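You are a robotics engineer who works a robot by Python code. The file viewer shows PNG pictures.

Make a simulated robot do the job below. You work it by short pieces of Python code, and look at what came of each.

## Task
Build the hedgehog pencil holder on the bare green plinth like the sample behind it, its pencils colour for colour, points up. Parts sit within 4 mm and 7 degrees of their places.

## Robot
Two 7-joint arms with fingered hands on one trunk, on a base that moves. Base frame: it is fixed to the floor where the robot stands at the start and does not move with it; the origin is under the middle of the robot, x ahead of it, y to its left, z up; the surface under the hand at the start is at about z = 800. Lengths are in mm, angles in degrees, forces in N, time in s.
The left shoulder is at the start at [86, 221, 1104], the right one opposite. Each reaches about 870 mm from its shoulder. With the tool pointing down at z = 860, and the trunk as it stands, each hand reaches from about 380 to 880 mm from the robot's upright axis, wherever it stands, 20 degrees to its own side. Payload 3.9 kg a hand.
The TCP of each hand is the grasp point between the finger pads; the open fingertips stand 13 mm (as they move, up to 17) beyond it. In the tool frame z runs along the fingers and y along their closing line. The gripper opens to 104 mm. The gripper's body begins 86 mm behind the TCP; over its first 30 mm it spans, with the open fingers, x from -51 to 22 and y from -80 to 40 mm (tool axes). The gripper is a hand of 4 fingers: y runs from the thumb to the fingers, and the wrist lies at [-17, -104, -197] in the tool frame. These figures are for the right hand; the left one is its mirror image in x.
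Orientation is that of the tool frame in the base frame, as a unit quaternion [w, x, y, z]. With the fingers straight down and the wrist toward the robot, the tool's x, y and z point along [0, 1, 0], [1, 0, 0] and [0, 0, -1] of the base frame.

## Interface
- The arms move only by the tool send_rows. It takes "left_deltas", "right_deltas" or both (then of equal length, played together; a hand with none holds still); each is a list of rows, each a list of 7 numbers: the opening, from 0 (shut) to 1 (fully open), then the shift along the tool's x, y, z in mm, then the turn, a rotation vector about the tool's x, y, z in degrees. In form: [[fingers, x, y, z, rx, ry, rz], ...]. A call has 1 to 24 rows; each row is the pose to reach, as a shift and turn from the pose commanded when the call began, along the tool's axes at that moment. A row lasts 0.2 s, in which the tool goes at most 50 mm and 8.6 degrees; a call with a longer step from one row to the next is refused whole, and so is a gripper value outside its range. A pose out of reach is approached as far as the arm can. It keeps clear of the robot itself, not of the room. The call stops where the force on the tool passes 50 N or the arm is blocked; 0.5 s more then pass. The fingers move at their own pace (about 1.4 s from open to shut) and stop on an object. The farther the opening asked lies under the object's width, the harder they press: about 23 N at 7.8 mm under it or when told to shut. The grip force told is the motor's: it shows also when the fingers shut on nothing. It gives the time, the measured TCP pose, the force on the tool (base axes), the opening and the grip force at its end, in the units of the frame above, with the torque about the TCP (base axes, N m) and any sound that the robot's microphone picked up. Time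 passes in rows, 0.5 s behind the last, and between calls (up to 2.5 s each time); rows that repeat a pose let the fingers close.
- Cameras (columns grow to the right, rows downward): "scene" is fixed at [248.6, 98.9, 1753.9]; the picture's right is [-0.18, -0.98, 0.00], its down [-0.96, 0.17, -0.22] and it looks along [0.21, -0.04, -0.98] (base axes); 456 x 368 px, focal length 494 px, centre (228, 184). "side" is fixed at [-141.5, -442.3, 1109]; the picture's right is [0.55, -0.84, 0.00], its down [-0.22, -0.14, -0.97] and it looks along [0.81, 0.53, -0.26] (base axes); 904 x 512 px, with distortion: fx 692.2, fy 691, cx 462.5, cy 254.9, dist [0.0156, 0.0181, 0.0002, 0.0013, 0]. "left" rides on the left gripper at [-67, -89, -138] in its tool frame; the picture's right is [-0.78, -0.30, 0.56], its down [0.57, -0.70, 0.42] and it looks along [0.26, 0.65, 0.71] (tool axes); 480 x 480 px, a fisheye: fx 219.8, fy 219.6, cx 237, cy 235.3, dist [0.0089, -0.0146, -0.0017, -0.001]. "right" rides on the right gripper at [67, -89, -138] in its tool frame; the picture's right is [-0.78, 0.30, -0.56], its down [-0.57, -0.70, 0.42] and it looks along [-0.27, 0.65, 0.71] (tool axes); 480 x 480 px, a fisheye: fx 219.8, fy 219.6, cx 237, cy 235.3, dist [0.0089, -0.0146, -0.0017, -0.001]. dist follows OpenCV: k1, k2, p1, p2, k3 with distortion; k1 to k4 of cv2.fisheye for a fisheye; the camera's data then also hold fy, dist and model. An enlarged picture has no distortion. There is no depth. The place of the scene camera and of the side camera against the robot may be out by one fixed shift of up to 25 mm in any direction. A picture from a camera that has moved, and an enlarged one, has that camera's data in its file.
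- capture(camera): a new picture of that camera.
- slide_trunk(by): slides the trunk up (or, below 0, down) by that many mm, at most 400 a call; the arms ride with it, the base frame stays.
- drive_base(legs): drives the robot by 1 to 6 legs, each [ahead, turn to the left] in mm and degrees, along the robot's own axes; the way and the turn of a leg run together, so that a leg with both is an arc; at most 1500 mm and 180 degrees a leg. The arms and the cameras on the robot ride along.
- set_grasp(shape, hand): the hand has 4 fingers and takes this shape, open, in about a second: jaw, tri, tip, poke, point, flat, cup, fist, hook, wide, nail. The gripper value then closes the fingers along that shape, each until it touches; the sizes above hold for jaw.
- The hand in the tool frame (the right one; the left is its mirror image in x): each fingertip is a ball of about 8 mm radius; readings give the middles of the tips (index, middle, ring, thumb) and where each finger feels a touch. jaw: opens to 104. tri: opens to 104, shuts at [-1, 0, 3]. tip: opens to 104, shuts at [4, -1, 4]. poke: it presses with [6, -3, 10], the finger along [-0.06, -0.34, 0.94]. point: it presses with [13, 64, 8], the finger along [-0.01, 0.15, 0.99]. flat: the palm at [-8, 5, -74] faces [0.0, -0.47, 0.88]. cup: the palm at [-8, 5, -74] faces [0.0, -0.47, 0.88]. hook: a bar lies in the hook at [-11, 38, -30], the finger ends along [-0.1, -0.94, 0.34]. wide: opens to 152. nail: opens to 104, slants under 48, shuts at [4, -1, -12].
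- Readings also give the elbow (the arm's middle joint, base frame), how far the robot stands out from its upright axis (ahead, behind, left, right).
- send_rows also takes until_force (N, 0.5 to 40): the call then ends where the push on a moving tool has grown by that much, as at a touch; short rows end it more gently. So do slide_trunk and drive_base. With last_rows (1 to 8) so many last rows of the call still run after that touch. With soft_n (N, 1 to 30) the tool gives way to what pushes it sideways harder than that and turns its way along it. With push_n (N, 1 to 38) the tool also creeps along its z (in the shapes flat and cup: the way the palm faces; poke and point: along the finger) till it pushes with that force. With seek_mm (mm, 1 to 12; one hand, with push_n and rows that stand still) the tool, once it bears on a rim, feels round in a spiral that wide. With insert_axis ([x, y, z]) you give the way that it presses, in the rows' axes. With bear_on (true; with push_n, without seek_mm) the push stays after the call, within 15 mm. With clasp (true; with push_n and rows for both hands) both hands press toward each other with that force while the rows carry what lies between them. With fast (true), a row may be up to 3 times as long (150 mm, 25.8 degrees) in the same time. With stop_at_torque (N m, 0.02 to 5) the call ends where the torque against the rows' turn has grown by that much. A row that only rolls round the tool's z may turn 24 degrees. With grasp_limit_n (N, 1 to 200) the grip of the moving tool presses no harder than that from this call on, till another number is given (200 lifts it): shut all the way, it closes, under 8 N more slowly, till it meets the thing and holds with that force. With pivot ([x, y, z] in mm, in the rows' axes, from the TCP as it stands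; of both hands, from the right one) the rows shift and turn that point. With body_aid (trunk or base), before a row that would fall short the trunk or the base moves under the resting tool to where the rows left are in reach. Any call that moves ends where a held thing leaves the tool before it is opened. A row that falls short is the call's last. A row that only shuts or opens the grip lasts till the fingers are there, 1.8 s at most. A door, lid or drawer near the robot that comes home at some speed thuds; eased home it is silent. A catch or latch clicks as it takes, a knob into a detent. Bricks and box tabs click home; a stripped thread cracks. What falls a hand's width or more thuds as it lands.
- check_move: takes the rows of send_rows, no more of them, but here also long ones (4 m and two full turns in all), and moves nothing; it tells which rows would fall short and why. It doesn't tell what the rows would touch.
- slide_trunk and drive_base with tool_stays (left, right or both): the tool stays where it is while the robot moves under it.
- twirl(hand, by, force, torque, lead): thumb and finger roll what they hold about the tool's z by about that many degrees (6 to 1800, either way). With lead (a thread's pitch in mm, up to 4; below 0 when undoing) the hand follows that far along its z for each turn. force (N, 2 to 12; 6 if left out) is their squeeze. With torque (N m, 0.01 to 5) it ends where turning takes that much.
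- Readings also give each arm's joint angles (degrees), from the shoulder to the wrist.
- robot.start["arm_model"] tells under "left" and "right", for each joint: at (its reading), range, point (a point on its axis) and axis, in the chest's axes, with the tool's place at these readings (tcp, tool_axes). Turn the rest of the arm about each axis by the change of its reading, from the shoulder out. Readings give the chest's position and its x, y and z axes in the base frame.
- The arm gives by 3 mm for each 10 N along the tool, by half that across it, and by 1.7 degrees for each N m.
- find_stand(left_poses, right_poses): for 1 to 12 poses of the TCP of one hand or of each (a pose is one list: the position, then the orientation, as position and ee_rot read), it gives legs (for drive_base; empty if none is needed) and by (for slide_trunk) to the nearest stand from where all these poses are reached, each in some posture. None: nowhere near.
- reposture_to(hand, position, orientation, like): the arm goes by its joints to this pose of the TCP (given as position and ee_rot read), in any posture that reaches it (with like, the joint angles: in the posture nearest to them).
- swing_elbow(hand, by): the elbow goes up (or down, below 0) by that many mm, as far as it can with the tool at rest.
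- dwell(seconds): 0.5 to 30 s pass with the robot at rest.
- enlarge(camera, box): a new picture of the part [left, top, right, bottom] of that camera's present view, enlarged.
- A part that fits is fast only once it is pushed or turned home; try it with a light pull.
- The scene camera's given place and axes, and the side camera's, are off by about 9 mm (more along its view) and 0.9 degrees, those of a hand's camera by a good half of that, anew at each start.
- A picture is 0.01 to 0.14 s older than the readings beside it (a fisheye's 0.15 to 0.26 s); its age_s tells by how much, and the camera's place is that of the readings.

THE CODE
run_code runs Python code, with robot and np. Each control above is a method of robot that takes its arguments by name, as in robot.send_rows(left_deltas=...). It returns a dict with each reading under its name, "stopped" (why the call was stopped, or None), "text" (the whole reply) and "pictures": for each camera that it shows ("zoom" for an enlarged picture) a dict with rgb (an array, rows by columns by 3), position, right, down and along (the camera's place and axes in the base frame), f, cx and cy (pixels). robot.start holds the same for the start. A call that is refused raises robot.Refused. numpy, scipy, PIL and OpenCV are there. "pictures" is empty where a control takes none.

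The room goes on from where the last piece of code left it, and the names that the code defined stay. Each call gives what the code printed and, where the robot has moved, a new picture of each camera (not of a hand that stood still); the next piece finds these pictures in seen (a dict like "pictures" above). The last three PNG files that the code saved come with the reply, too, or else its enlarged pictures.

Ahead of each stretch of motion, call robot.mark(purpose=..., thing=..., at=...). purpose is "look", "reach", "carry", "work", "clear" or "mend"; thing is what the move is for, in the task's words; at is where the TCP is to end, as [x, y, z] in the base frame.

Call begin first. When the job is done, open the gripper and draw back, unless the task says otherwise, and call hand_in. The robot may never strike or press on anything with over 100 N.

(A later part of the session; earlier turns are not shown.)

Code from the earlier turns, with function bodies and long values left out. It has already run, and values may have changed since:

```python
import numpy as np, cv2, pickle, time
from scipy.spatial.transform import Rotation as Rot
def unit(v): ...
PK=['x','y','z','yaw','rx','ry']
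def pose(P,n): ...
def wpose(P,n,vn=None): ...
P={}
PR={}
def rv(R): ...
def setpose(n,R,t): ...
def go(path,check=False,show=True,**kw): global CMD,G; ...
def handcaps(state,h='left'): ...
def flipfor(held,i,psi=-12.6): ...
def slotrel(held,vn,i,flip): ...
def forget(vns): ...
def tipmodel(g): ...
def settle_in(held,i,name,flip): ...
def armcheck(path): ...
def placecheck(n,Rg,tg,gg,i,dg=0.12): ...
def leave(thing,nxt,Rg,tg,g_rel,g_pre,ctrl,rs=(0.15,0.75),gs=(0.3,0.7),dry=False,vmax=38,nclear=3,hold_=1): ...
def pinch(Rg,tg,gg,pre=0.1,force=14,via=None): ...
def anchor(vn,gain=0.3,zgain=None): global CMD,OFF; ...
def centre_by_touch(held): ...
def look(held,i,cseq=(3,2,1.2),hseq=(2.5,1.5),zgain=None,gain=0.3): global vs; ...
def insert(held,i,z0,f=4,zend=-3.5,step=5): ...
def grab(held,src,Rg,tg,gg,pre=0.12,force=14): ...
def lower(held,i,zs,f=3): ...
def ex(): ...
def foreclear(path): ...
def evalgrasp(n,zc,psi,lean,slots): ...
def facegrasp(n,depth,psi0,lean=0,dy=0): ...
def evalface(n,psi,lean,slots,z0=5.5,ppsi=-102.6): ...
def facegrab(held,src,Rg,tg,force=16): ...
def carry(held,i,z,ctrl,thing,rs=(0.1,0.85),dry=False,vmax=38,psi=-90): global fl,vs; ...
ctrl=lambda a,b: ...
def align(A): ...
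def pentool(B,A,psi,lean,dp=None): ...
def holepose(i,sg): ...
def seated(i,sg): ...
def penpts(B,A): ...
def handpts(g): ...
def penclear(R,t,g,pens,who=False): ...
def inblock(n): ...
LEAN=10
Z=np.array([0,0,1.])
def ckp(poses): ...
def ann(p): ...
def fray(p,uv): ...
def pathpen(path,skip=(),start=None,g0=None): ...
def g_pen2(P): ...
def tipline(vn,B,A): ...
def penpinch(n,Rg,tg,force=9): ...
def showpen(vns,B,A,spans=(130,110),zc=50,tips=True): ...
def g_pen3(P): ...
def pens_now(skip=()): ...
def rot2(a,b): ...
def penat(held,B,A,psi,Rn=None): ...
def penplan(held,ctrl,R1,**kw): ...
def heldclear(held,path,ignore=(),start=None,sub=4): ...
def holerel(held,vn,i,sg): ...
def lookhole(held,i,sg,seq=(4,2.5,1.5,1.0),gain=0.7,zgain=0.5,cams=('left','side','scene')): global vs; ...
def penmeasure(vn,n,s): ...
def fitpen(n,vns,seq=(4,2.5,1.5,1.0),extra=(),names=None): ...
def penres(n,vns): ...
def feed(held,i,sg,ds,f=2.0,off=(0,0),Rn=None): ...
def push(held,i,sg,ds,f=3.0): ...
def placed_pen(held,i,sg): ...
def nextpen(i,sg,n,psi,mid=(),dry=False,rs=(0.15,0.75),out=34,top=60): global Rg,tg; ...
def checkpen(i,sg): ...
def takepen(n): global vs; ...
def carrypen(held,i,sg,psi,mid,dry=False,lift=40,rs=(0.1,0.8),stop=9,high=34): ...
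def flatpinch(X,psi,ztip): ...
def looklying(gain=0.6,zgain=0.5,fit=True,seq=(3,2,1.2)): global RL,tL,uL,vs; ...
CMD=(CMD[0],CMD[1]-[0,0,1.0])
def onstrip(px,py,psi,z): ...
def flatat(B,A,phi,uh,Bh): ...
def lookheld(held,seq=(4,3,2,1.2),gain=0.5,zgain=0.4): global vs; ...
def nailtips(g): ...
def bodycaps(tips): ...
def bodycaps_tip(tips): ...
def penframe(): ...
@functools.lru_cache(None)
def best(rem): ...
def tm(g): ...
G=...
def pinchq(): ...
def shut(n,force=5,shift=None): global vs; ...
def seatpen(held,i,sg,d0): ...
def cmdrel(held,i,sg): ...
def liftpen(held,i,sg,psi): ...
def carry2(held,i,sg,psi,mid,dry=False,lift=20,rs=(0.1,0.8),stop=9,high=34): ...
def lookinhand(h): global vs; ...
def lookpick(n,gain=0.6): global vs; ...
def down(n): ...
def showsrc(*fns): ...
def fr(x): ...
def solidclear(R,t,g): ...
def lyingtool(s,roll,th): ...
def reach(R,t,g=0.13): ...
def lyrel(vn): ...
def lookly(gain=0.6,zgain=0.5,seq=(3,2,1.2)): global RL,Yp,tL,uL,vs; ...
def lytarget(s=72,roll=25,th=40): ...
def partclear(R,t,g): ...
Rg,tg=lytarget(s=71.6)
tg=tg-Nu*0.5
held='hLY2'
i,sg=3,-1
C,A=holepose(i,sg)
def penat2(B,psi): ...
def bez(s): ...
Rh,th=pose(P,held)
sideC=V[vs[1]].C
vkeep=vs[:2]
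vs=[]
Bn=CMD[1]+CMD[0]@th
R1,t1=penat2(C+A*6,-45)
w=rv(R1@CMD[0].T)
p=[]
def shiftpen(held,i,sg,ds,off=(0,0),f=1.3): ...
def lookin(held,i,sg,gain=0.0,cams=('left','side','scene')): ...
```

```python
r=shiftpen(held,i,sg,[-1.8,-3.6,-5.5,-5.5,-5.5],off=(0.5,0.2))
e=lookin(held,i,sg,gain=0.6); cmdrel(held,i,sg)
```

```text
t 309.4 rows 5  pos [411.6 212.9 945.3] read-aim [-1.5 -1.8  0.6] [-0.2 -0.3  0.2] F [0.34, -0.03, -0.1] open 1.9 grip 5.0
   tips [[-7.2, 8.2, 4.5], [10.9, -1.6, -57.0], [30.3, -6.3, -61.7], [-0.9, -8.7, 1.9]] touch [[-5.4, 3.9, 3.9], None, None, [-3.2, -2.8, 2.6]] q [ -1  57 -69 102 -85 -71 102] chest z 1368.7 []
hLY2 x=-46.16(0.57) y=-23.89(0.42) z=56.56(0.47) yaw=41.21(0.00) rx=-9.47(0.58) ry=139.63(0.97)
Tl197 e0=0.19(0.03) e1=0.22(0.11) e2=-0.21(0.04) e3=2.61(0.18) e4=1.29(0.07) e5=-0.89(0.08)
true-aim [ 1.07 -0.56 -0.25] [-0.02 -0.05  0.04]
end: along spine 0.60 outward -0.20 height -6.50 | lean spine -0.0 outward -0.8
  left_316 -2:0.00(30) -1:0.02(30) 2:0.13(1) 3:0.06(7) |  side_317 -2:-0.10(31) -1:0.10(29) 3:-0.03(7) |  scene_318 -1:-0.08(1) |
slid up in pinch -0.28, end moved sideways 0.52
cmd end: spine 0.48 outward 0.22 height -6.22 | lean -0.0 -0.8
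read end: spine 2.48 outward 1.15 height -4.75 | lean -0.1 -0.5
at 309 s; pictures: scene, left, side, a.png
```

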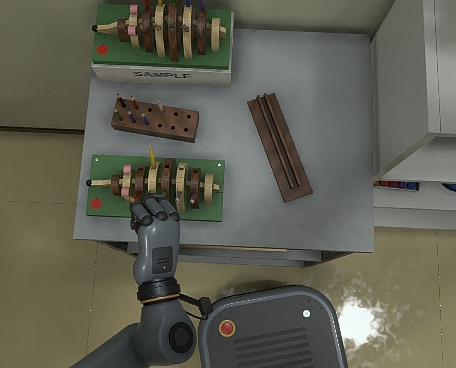

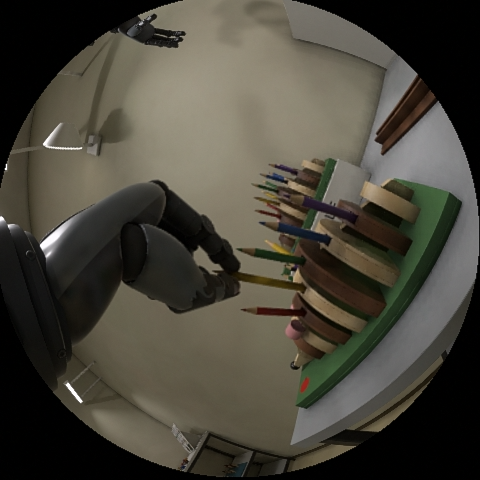

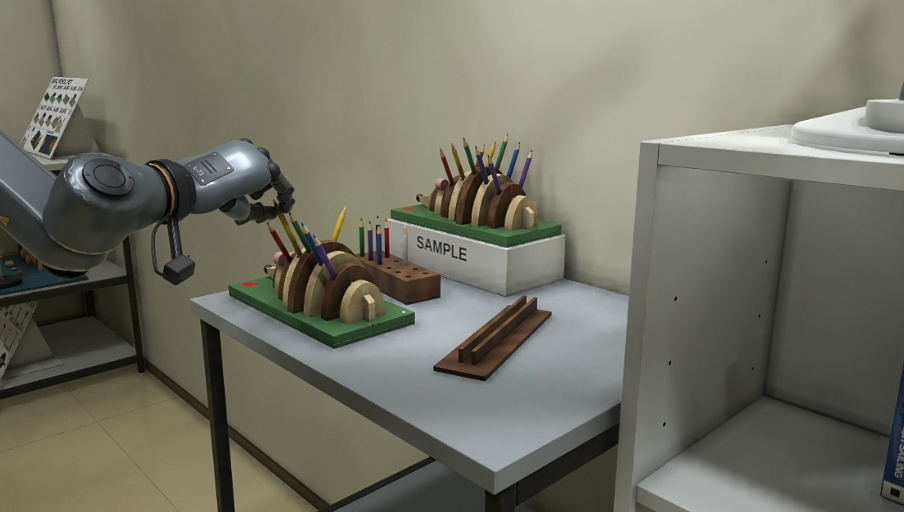

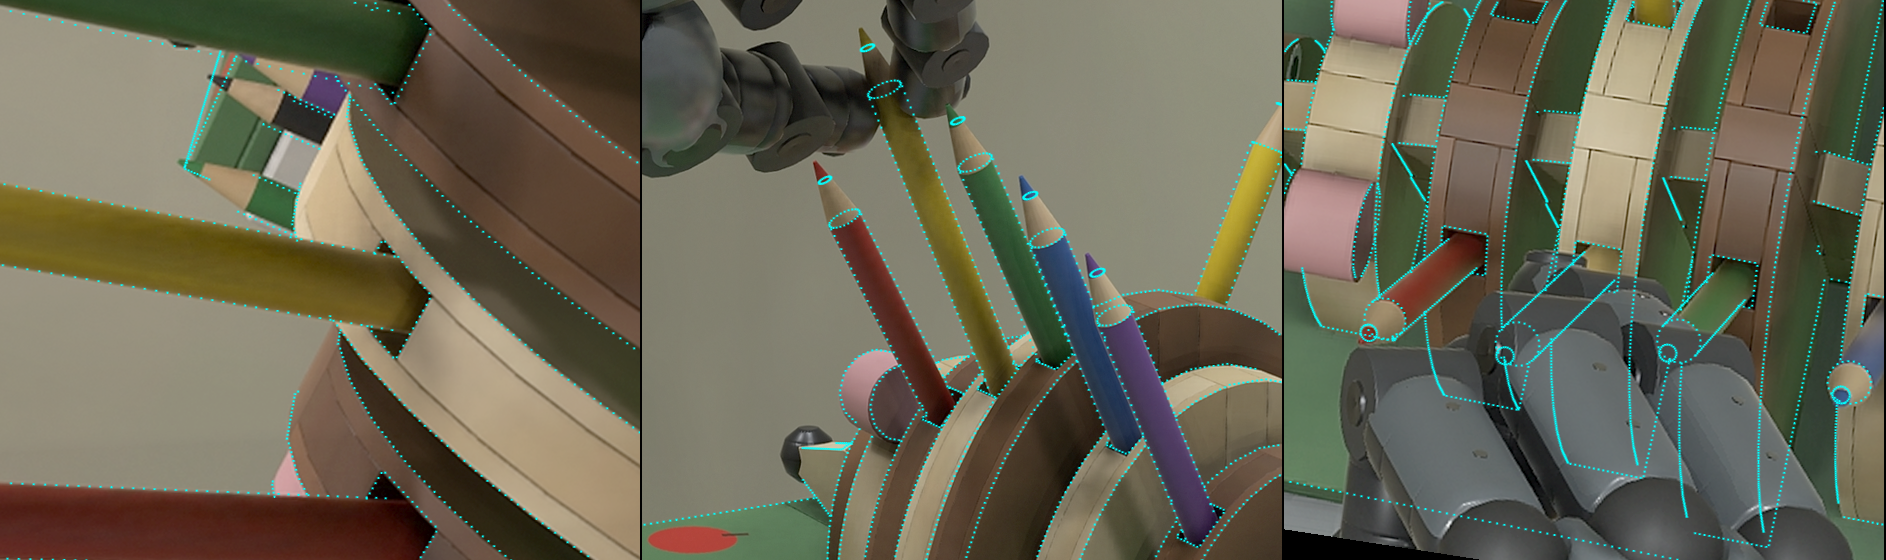

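```python
Rh,th=pose(P,held); q=th+Rh[:,2]*71; p=[]
for d,an in zip((-8,-10.5,-14,-18.5,-23,-26.3,-28.3,-28.3),(3,9,15,20,23,24,24,24)):
    R=Rot.from_rotvec(A*np.radians(an)).as_matrix()@CMD[0]; p.append((R,C+A*(d+71)-R@q,G))
m1=pathpen(p); print(np.round(np.degrees(rv(p[-1][0]@penat2(C,-21)[0].T)),1))
if m1>4:
    r=go(p,until_force=2.5); cmdrel(held,i,sg)
```

```text
hand to pencils (4.0, 'index', 0)
[-0.4  0.7 -0.2]
at 309 s; pictures: none, as the robot has not moved
```

```python
r=go(p,until_force=2.5); cmdrel(held,i,sg)
if not r['stopped']:
    e=lookin(held,i,sg,gain=0.5)
```

```text
t 311.2 rows 8  pos [418.  212.5 924. ] read-aim [-2.7  0.   0.4] [-0.2 -0.1 -0. ] F [0.4, 0.1, 0.5] open 1.9 grip 5.1
   tips [[-7.2, 8.2, 4.5], [10.9, -1.6, -57.0], [30.3, -6.3, -61.7], [-0.9, -8.7, 1.9]] touch [[-5.2, 3.8, 3.7], None, None, [-2.4, -3.1, 3.1]] q [ -5  41 -63  97 -75 -81  98] chest z 1368.7 []
cmd end: spine 0.66 outward 0.85 height -28.27 | lean -0.3 -0.6
read end: spine 1.41 outward 2.92 height -26.77 | lean -0.5 -0.5
hLY2 x=-44.09(0.89) y=-21.52(0.91) z=53.32(1.06) yaw=41.21(0.00) rx=-10.37(0.94) ry=139.01(1.73)
Tl198 e0=0.09(0.03) e1=0.19(0.09) e2=0.02(0.03) e3=1.65(0.14) e4=1.13(0.06) e5=0.63(0.08)
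true-aim [-1.1   1.17  1.06] [-0.08  0.08 -0.01]
end: along spine 0.00 outward 0.61 height -22.31 | lean spine -1.4 outward -0.4
  left_319 -2:-0.03(19) -1:-0.01(19) 2:0.35(1) 3:0.10(7) |  side_320 -2:-0.03(19) -1:0.11(18) |
slid up in pinch 4.40, end moved sideways 1.01
at 311 s; pictures: scene, left, side, a.png
```

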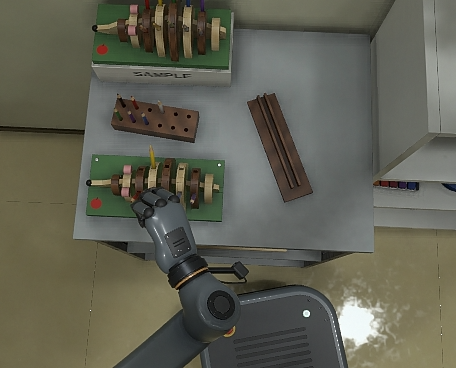

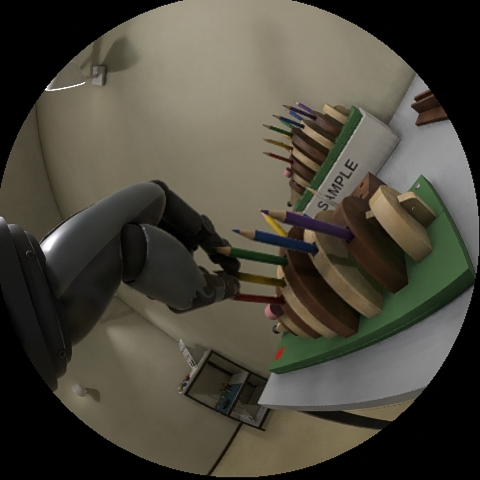

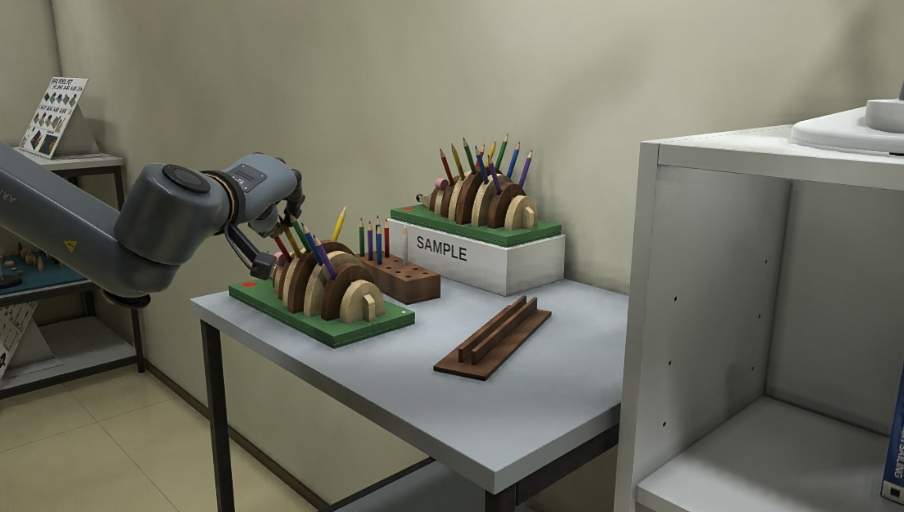

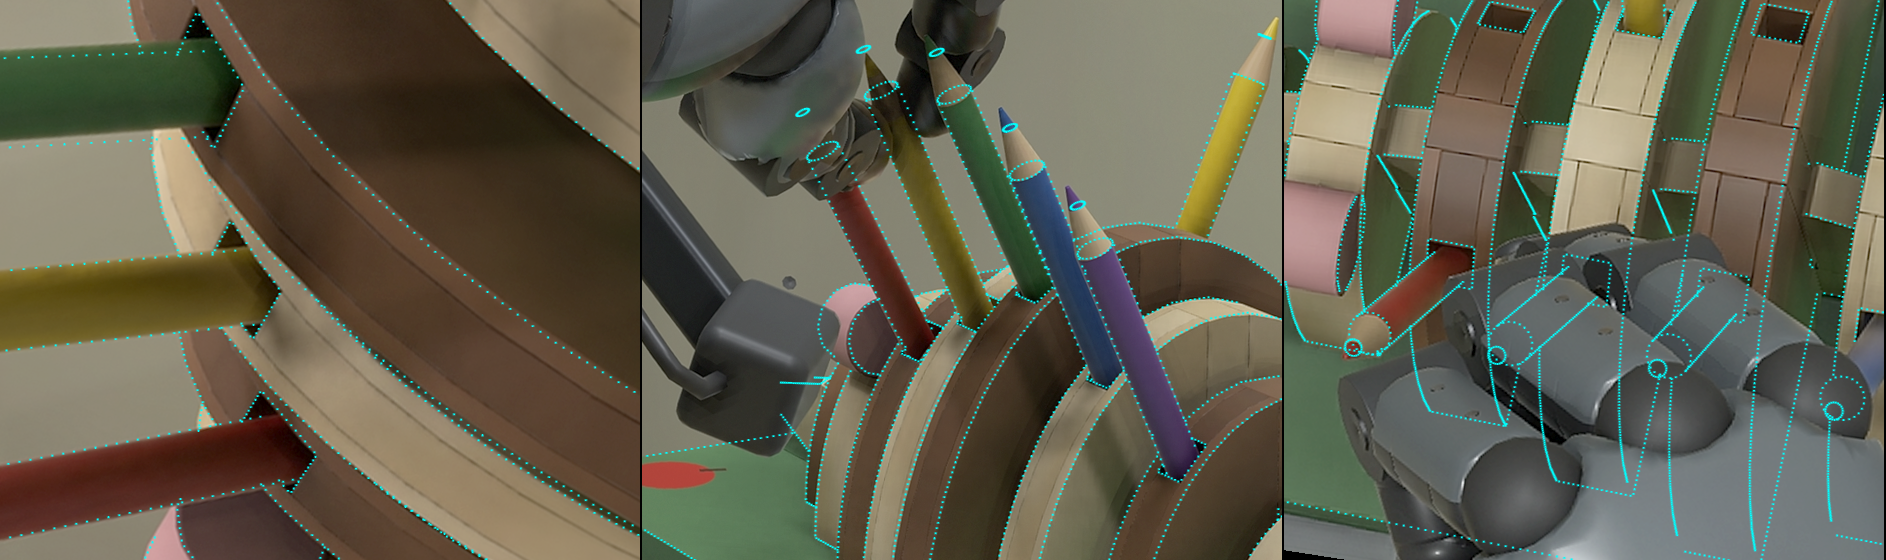

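```python
print(placed_pen(held,i,sg))
B,A_=holepose(3,-1); setpose('Q3n',align(A_),B-A_*29)
for psi in(-40,-30,-25,-20,-10,0):
    R_,t_=pentool(inblock('p02')[0],Z,psi,LEAN); print(psi,end=' '); pathpen([(R_,t_+[0,0,z],0.13) for z in(12,0,-2)],('p02',),start=(R_,t_+[0,0,30]),g0=0.13)
nextpen(3,-1,'p02',-25,mid=[[475,208,1000]],dry=True,out=50)
```

```text
Q3n
-40 hand to pencils (6.8, 'index', 2)
-30 hand to pencils (10.9, 'index', 2)
-25 hand to pencils (10.7, 'middlebase', 2)
-20 hand to pencils (10.4, 'middlebase', 2)
-10 hand to pencils (7.8, 'index', 2)
0 hand to pencils (4.6, 'index', 2)
hand to pencils (9.4, 'index', 0)
hand to pencils (10.4, 'thumbtip', 0)
clearance: indextip-H4 32.0 (row 0), thumbtip-block 41.8 (row 14), thumb-H3 64.5 (row 14), indexbase-splinth 70.6 (row 14), thumbtip-table 75.5 (row 14), indexbase-x_p2n 77.8 (row 11)
rows 16 every row is in reach

[[420, 213, 924], [417, 214, 932], [410, 215, 948], [406, 216, 963], [426, 215, 985], [457, 212, 990], [482, 209, 988], [505, 208, 984], [529, 207, 978], [559, 206, 965], [584, 205, 941], [590, 205, 917], [590, 205, 904], [590, 205, 895], [590, 205, 890], [590, 205, 890]]
at 311 s; pictures: scene, side
```

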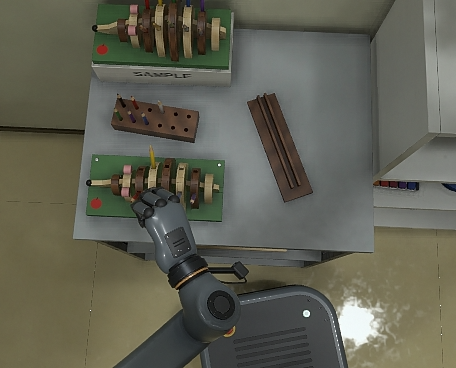

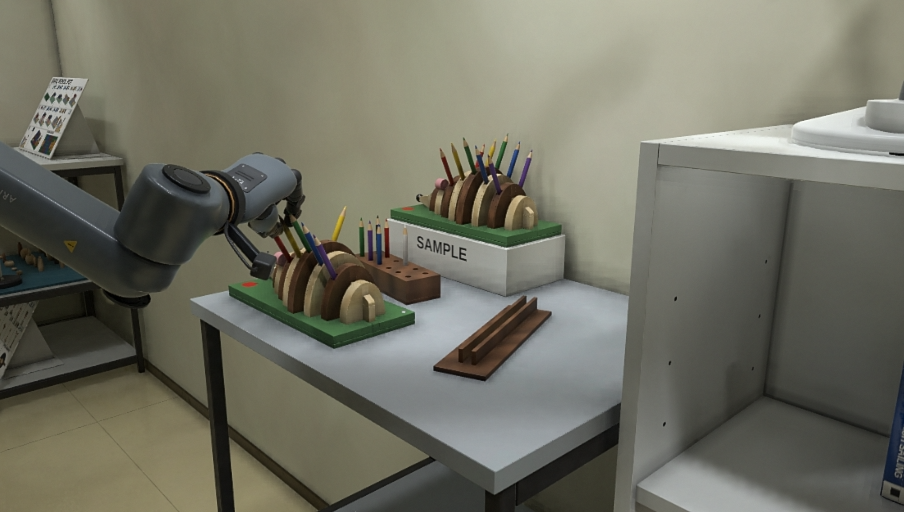

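```python
nextpen(3,-1,'p02',-27,mid=[[475,208,1000]],out=50)
```

```text
hand to pencils (9.4, 'index', 0)
hand to pencils (10.4, 'thumbtip', 0)
clearance: indextip-H4 32.0 (row 0), thumbtip-block 41.8 (row 14), thumb-H3 64.6 (row 14), index-splinth 70.8 (row 14), thumbtip-table 75.5 (row 14), indexbase-x_p2n 78.3 (row 11)
rows 16 every row is in reach

t 315.7 rows 13  pos [589.1 202.8 890.6] read-aim [-1.2 -1.8  0.5] [ 0.3 -0.2 -0.1] F [0.0, -0.7, -0.4] open 12.5 grip 0.0
   tips [[-8.3, 14.6, 5.0], [11.0, -2.9, -46.4], [30.0, -7.4, -54.2], [-0.4, -15.0, 2.9]] touch None q [ 18  41 -51  91  -3 -49  58] chest z 1369.5 []
Tl199 e0=-0.03(0.02) e1=0.01(0.02) e2=-0.04(0.01) e3=0.80(0.03) e4=1.81(0.02) e5=2.92(0.04)
true-aim [-0.38  0.02  3.43] [ 0.28 -0.23 -0.11]
pinch middle - pencil axis: across 0.40 along 0.38 | below tip 7.0 | tip gap 30.7
pencil in tool [-6.13 -2.19 18.7 ] wanted [-4.1  -0.7   3.49]
end: along spine -0.06 outward 0.17 height -29.13 | lean spine -0.5 outward 0.5
  side_324 -2:-0.03(23) -1:0.05(24) 2:-0.04(8) 3:0.09(8) |
at 316 s; pictures: scene, left, side, a.png, b.png
```

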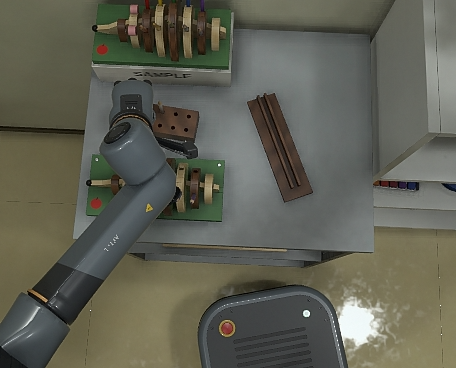

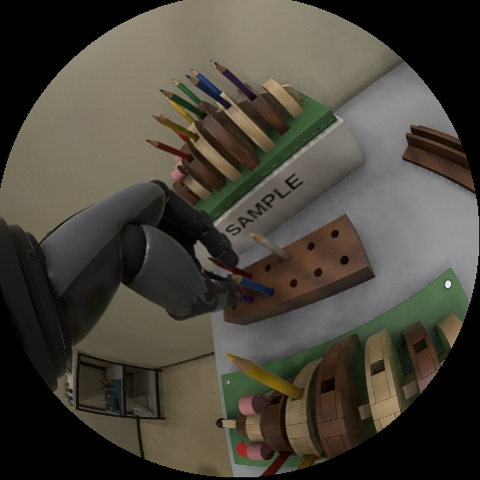

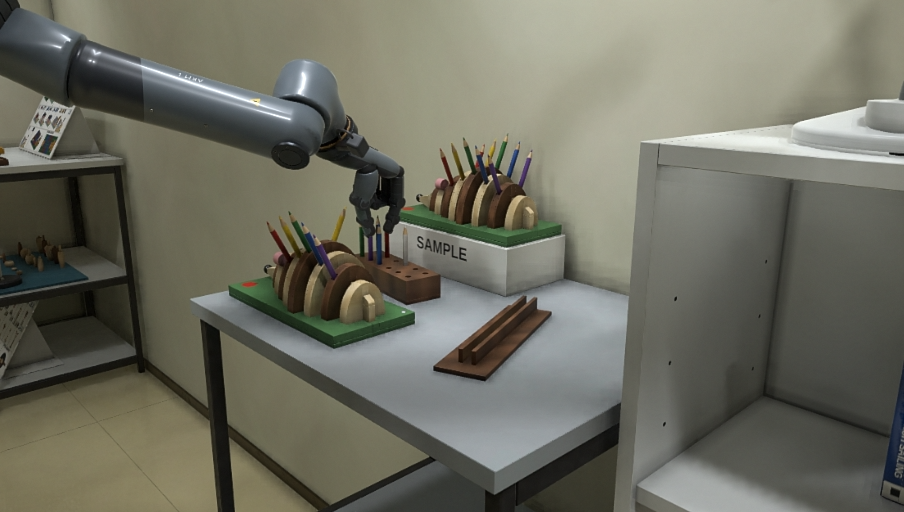

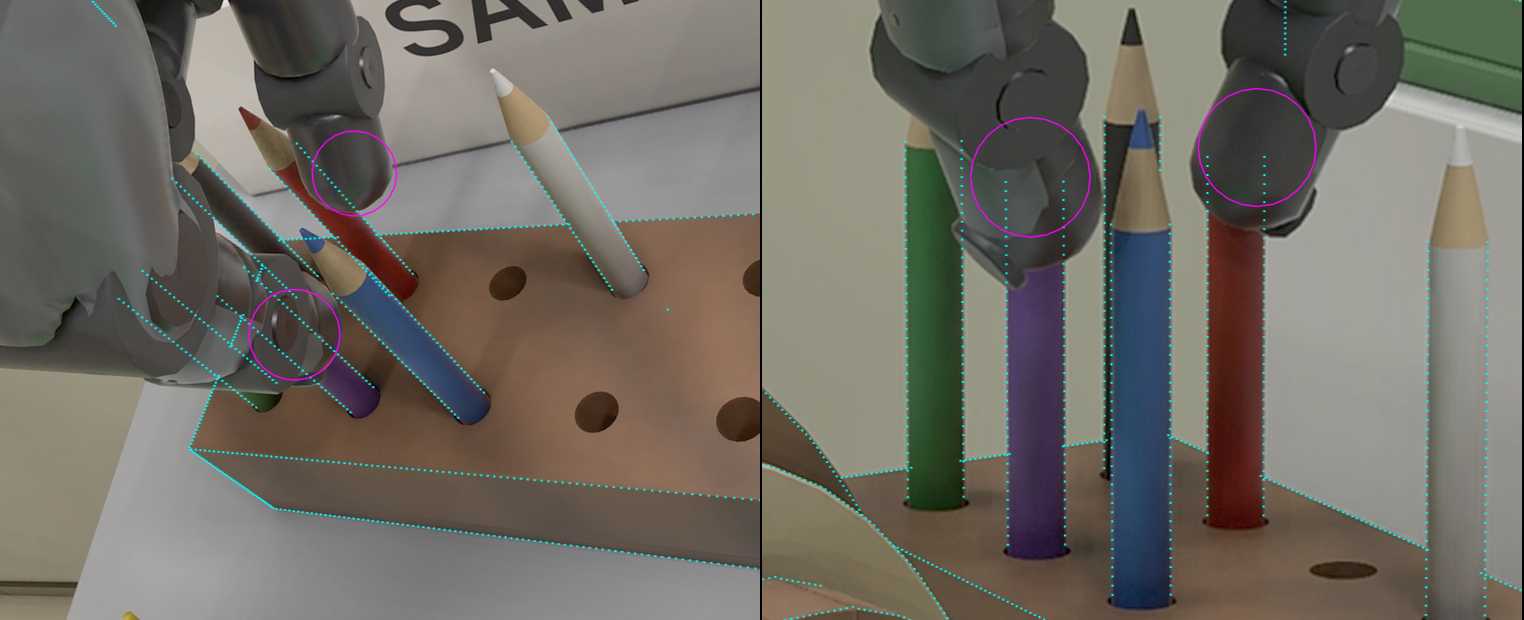

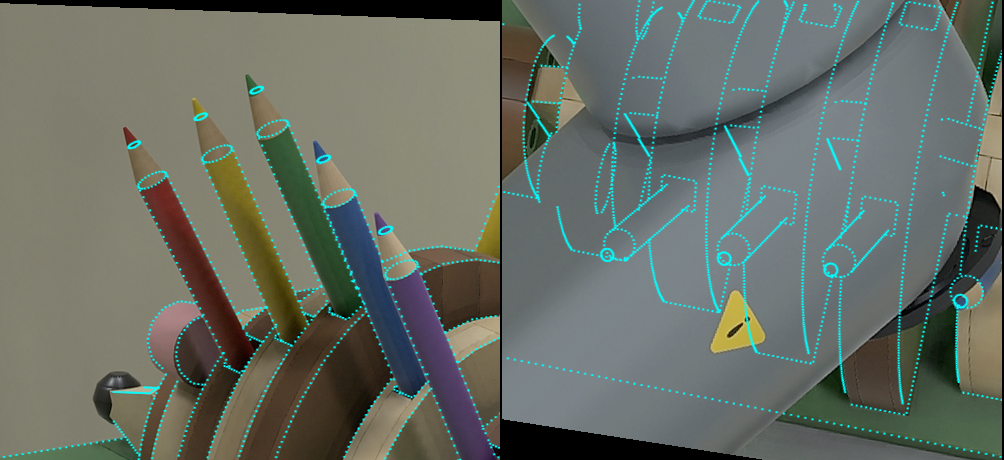

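```python
tg=tg+Rg@penframe()[1][:,0]*0.5*np.array([1,1,0])+[0,0,1.0]
down('p02')
```

```text
t 316.8 rows 5  pos [588.5 203.1 878. ] read-aim [-2.  -1.9 -1.1] [-0.3 -0.3 -0.1] F [-0.66, -0.26, 0.64] open 12.5 grip 0.1
   tips [[-8.3, 14.6, 5.0], [11.0, -2.9, -46.4], [30.0, -7.4, -54.2], [-0.4, -15.0, 2.9]] touch None q [ 18  40 -51  89  -4 -47  59] chest z 1369.5 []
Tl201 e0=0.11(0.02) e1=0.18(0.02) e2=-0.01(0.01) e3=0.52(0.03) e4=0.40(0.02) e5=-1.03(0.04)
true-aim [-1.48 -1.53 -2.12] [-0.14 -0.12 -0.12]
pinch middle - pencil axis: across 1.72 along -0.10 | below tip 23.5 | tip gap 30.7
pencil in tool [-2.51  0.49  2.73] wanted [-4.1  -0.7   3.49]
at 317 s; pictures: scene, left, side, a.png
```

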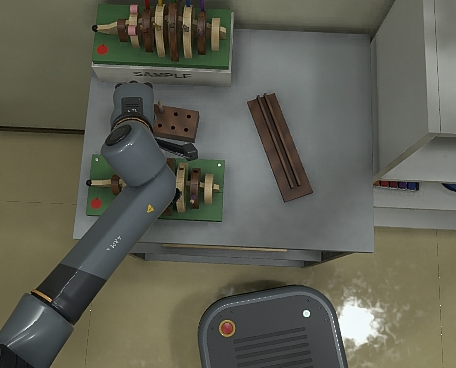

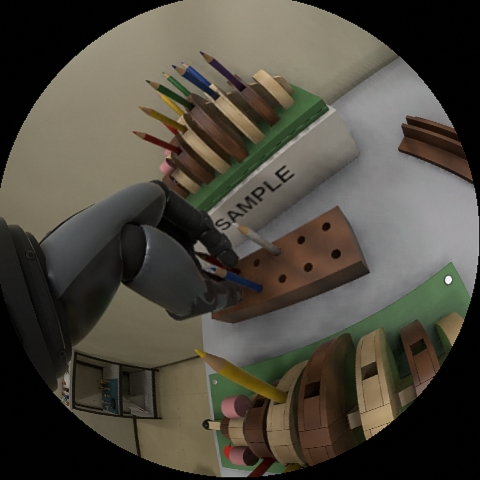

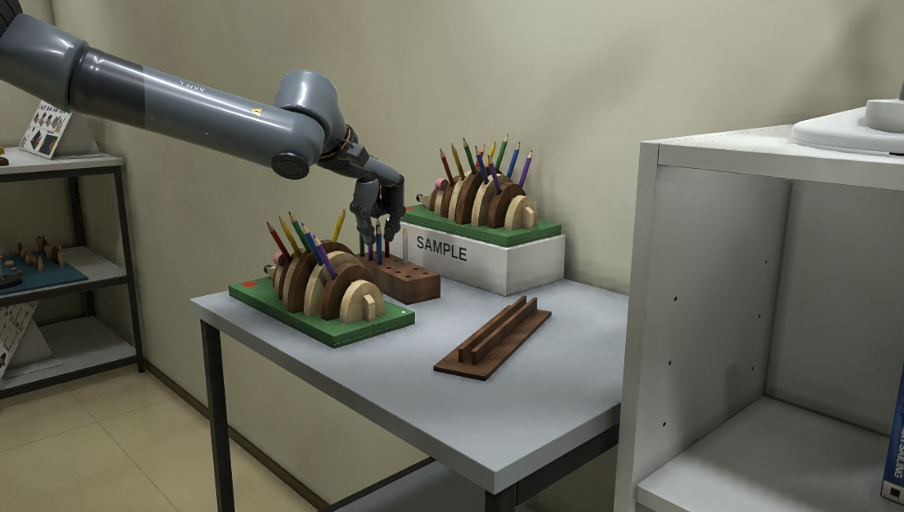

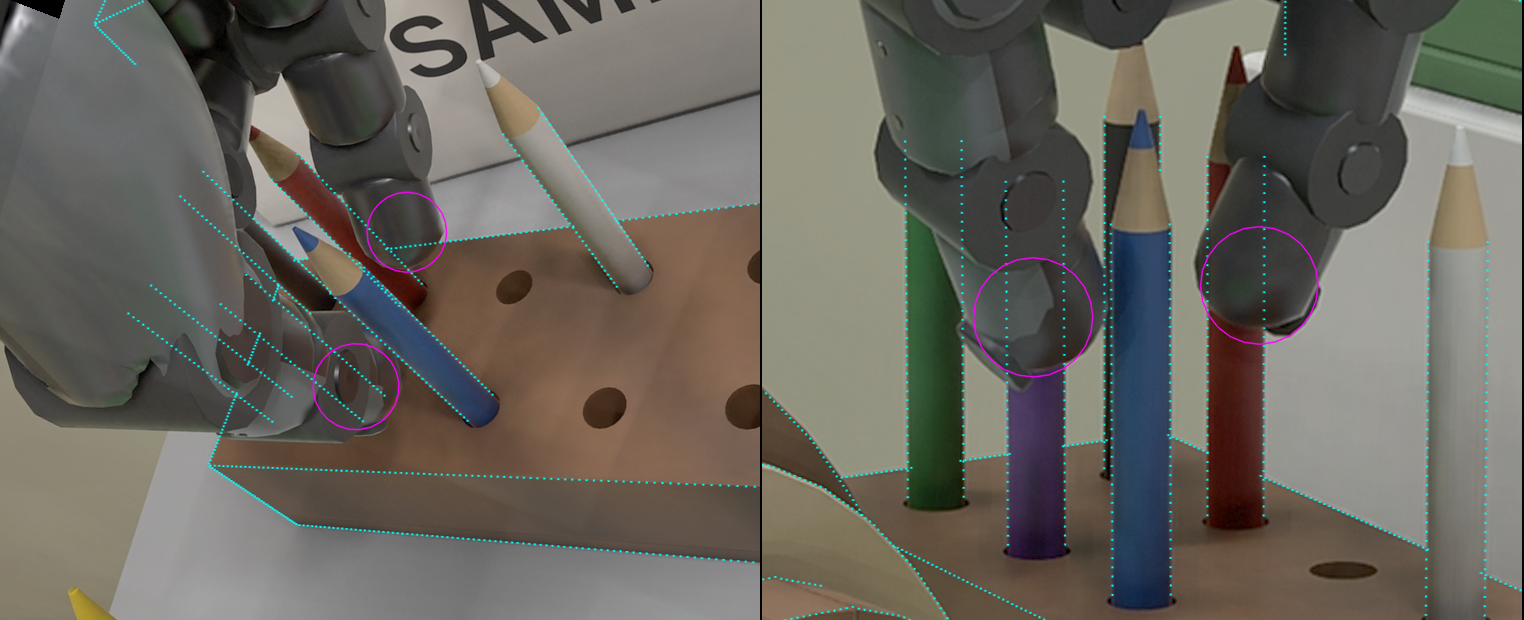

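```python
Xw=Rg@penframe()[1][:,0]*np.array([1,1,0])
shut('p02',shift=CMD[1]+Xw*1.9); held='hp02'; i,sg=5,1
C,A=holepose(i,sg)
pens=pens_now()
for psi in(-60,-45,-30,-15,0):
    R,t=penat(held,C-A*29,A,psi); cam=t+R@[-67,-89,-138]; u1=unit(C-cam); u2=unit(C-sideC); f1=unit(u1-A*(u1@A)); f2=unit(u2-A*(u2@A)); print(psi,penclear(R,t,0.13,pens,True),solidclear(R,t,0.13),'view angle %.0f'%np.degrees(np.arccos(f1@f2)),reach(R,t))
carrypen(held,i,sg,-30,[[-4,-6,85],[545,168,915]],dry=True,high=30)
```

```text
t 318.5 rows 4  pos [589.2 205.2 878.6] read-aim [-2.2 -1.5 -0.5] [-0.3 -0.3 -0.1] F [0.19, -0.02, 0.16] open 0.8 grip 5.4
   tips [[-7.0, 6.7, 4.8], [11.4, -3.8, -52.9], [30.1, -7.4, -60.3], [1.0, -10.4, 3.3]] touch [[-4.4, 1.9, 4.3], None, None, [-2.7, -5.4, 2.4]] q [ 18  40 -51  89  -3 -47  59] chest z 1369.5 []
touch angles toward +x: index 3 thumb -11 mean -4 | gap 18.9
true-aim [-1.39 -0.65 -1.42] [-0.24 -0.07 -0.1 ]
  left_328 -2:0.13(12) -1:-0.09(18) 2:-0.04(6) 3:0.08(8) |  side_329 -2:0.03(16) -1:0.11(21) 2:-0.05(6) 3:0.08(7) |
pencil in tool [-4.42 -1.07  3.5 ]
lean [-0.4  0.7]
-60 (np.float64(29.259650741699097), np.str_('thumb')) (19.8, 'thumbtip', 'H4') view angle 39 ok
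-45 (np.float64(27.366195101790186), np.str_('ring')) (20.8, 'thumbtip', 'H4') view angle 24 ok
-30 (np.float64(26.340916927291804), np.str_('ring')) (22.4, 'thumbtip', 'H4') view angle 9 ok
-15 (np.float64(24.236210768778914), np.str_('ringbase')) (24.4, 'thumbtip', 'H4') view angle 6 ok
0 (np.float64(20.53905991603122), np.str_('ringbase')) (26.8, 'thumbtip', 'H4') view angle 21 ok
pencil to: H5 8.3 (row 8), block 14.7 (row 0), H4 19.6 (row 6), p01 20.2 (row 0), Q3f 31.4 (row 4)
hand to pencils (12.0, 'thumbtip', 0)
hand to pencils (28.8, 'ring', 2)
clearance: thumbtip-H4 25.6 (row 15), thumbtip-block 32.9 (row 0), thumb-H3 64.3 (row 0), thumbtip-table 66.6 (row 0), indexbase-splinth 69.4 (row 0), indexbase-x_p3n 75.0 (row 4)
rows 14 every row is in reach

[[590, 202, 813], [590, 202, 826], [590, 202, 847], [588, 200, 860], [579, 192, 885], [560, 180, 902], [537, 167, 908], [509, 154, 908], [490, 147, 903], [483, 146, 896], [481, 146, 891], [480, 146, 888], [480, 146, 888], [480, 146, 888]]
at 318 s; pictures: scene, left, side, a.png
```

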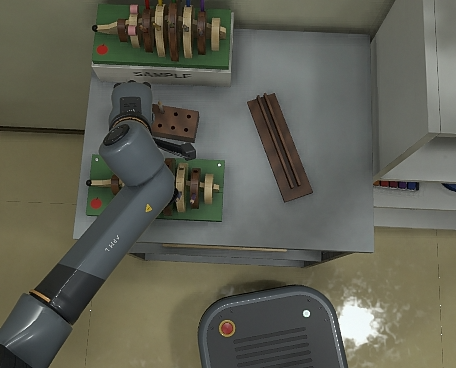

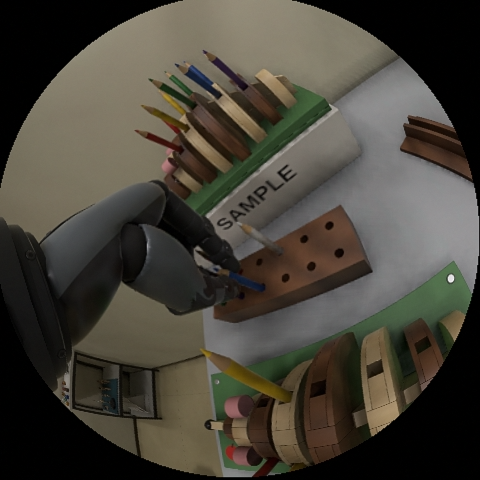

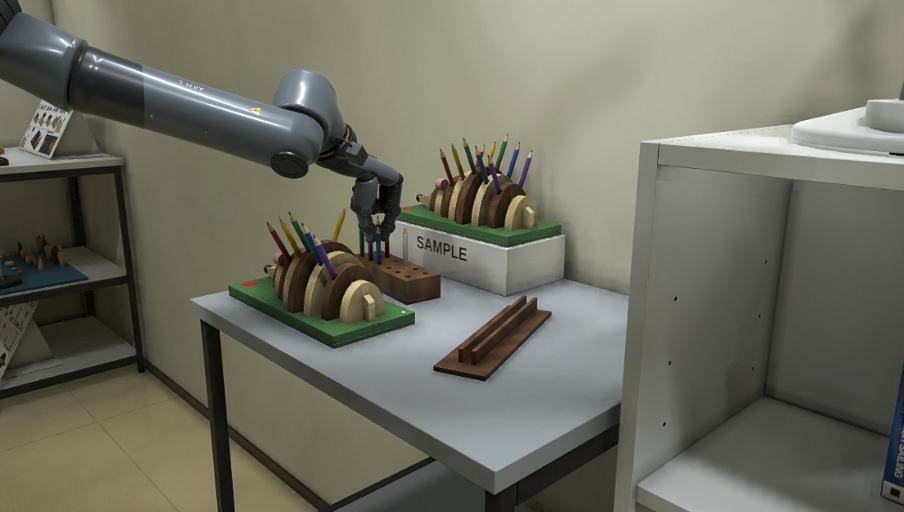

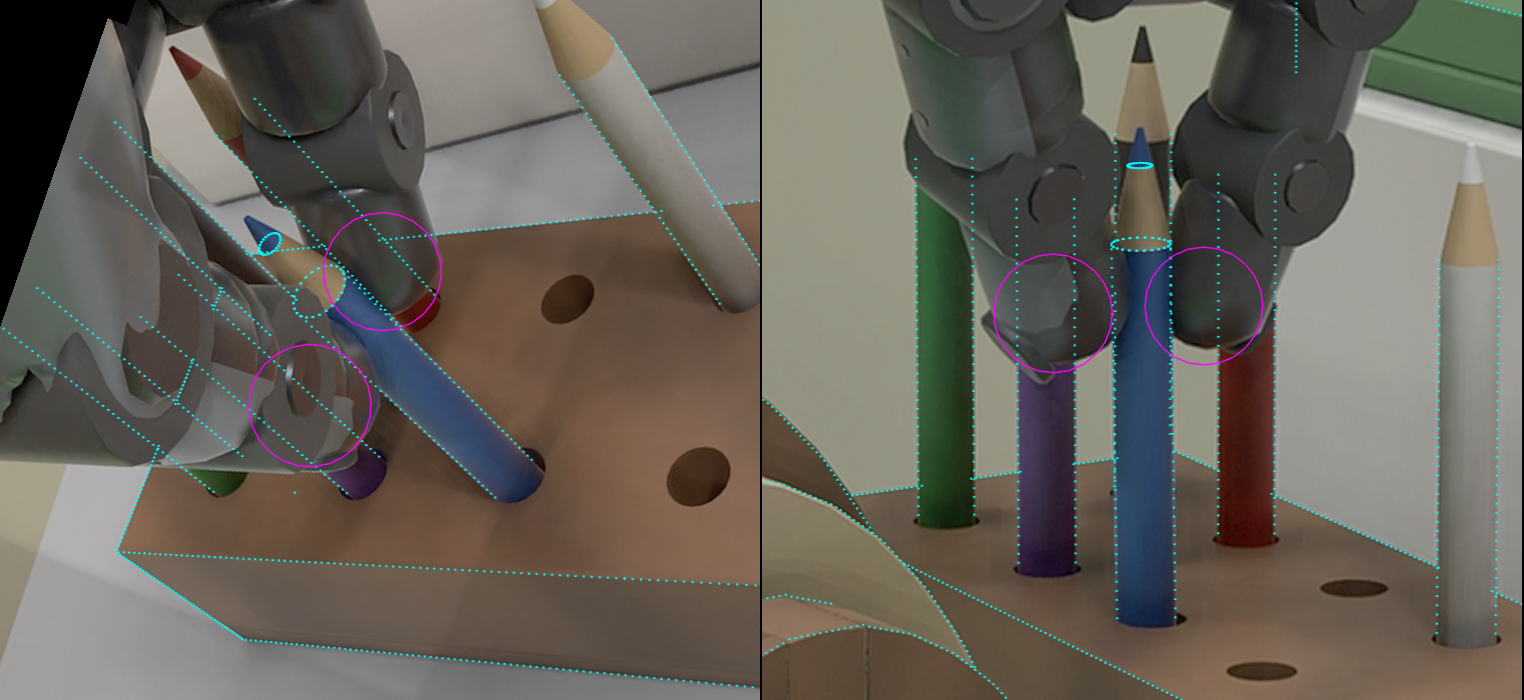

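```python
for psi in(5,10,15):
    R,t=penat(held,C-A*29,A,psi); cam=t+R@[-67,-89,-138]; u1=unit(C-cam); u2=unit(C-sideC); f1=unit(u1-A*(u1@A)); f2=unit(u2-A*(u2@A)); print(psi,penclear(R,t,0.13,pens,True),solidclear(R,t,0.13),'view angle %.0f'%np.degrees(np.arccos(f1@f2)),np.round(cam),reach(R,t))
carrypen(held,i,sg,10,[[-4,-6,85],[545,168,915]],dry=True,high=30)
```

```text
5 (np.float64(20.153754314935615), np.str_('ringbase')) (26.9, 'indextip', 'H4') view angle 26 [ 488.   13. 1036.] ok
10 (np.float64(20.24131177989203), np.str_('ringbase')) (26.3, 'indextip', 'H4') view angle 31 [ 497.    9. 1031.] ok
15 (np.float64(20.797084937384188), np.str_('ringbase')) (25.7, 'indextip', 'H4') view angle 36 [ 507.    6. 1027.] ok
pencil to: H5 8.3 (row 11), block 14.8 (row 0), H4 19.6 (row 8), p01 20.2 (row 0), Q3f 31.3 (row 6)
hand to pencils (12.0, 'thumbtip', 0)
hand to pencils (23.0, 'ringbase', 2)
clearance: thumbtip-H4 28.5 (row 17), thumbtip-block 32.9 (row 0), thumb-H5 50.6 (row 17), thumb-H3 64.3 (row 0), thumbtip-table 66.6 (row 0), indexbase-splinth 69.4 (row 0)
rows 16 every row is in reach

[[590, 202, 813], [590, 202, 826], [590, 202, 847], [588, 200, 861], [581, 194, 882], [571, 187, 895], [560, 180, 902], [547, 172, 906], [532, 164, 909], [510, 154, 908], [490, 147, 903], [483, 146, 896], [481, 146, 891], [480, 146, 888], [480, 146, 888], [480, 146, 888]]
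at 318 s; pictures: scene, side
```

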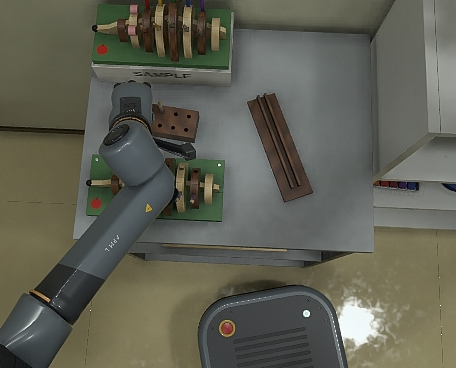

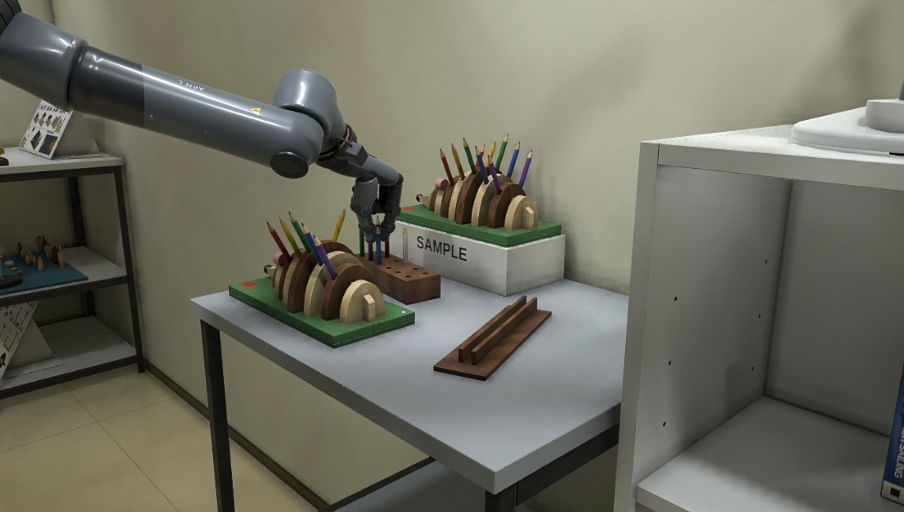

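```python
e=carrypen(held,i,sg,10,[[-4,-6,85],[545,168,915]],high=30,stop=8); cmdrel(held,i,sg)
```

```text
pencil to: H5 7.3 (row 11), block 14.8 (row 0), H4 19.6 (row 8), p01 20.2 (row 0), Q3f 31.3 (row 6)
hand to pencils (12.0, 'thumbtip', 0)
hand to pencils (23.0, 'ringbase', 2)
clearance: thumbtip-H4 28.5 (row 17), thumbtip-block 32.9 (row 0), thumb-H5 50.6 (row 17), thumb-H3 64.3 (row 0), thumbtip-table 66.6 (row 0), indexbase-splinth 69.4 (row 0)
rows 16 every row is in reach

t 321.8 rows 16  pos [506.  141.9 953.7] read-aim [-0.3 -1.8  0. ] [-0.   0.2 -0.1] F [0.16, 0.1, -0.04] open 0.7 grip 4.5
   tips [[-7.0, 6.7, 4.8], [11.6, -3.4, -54.8], [29.3, -4.9, -63.0], [1.0, -10.4, 3.3]] touch [[-4.8, 1.8, 4.7], None, None, [-3.4, -5.8, 3.1]] q [  30   22  -53   92    8 -111   73] chest z 1368.8 []
hp02 x=-11.78(0.23) y=-11.12(0.29) z=69.46(0.27) yaw=14.98(0.00) rx=6.39(0.38) ry=171.79(0.32)
Tl204 e0=-0.19(0.07) e1=0.10(0.08) e2=-0.03(0.04) e3=-0.23(0.17) e4=0.15(0.15) e5=-0.25(0.12)
true-aim [-0.53 -1.66 -0.25] [-0.21  0.27 -0.12]
end: along spine 1.78 outward -4.20 height 8.05 | lean spine 0.1 outward 3.3
  left_330 -2:0.06(25) -1:-0.19(33) 0:-0.08(8) 2:-0.12(6) 3:0.00(8) |  side_331 -2:0.21(29) -1:0.16(31) 1:0.13(8) |  scene_332 -2:-0.25(7) -1:0.41(3) |
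cmd end: spine 1.19 outward -4.12 height 8.18 | lean 0.1 3.3
read end: spine 1.66 outward -3.99 height 8.38 | lean 0.2 3.3
at 322 s; pictures: scene, left, side, a.png
```

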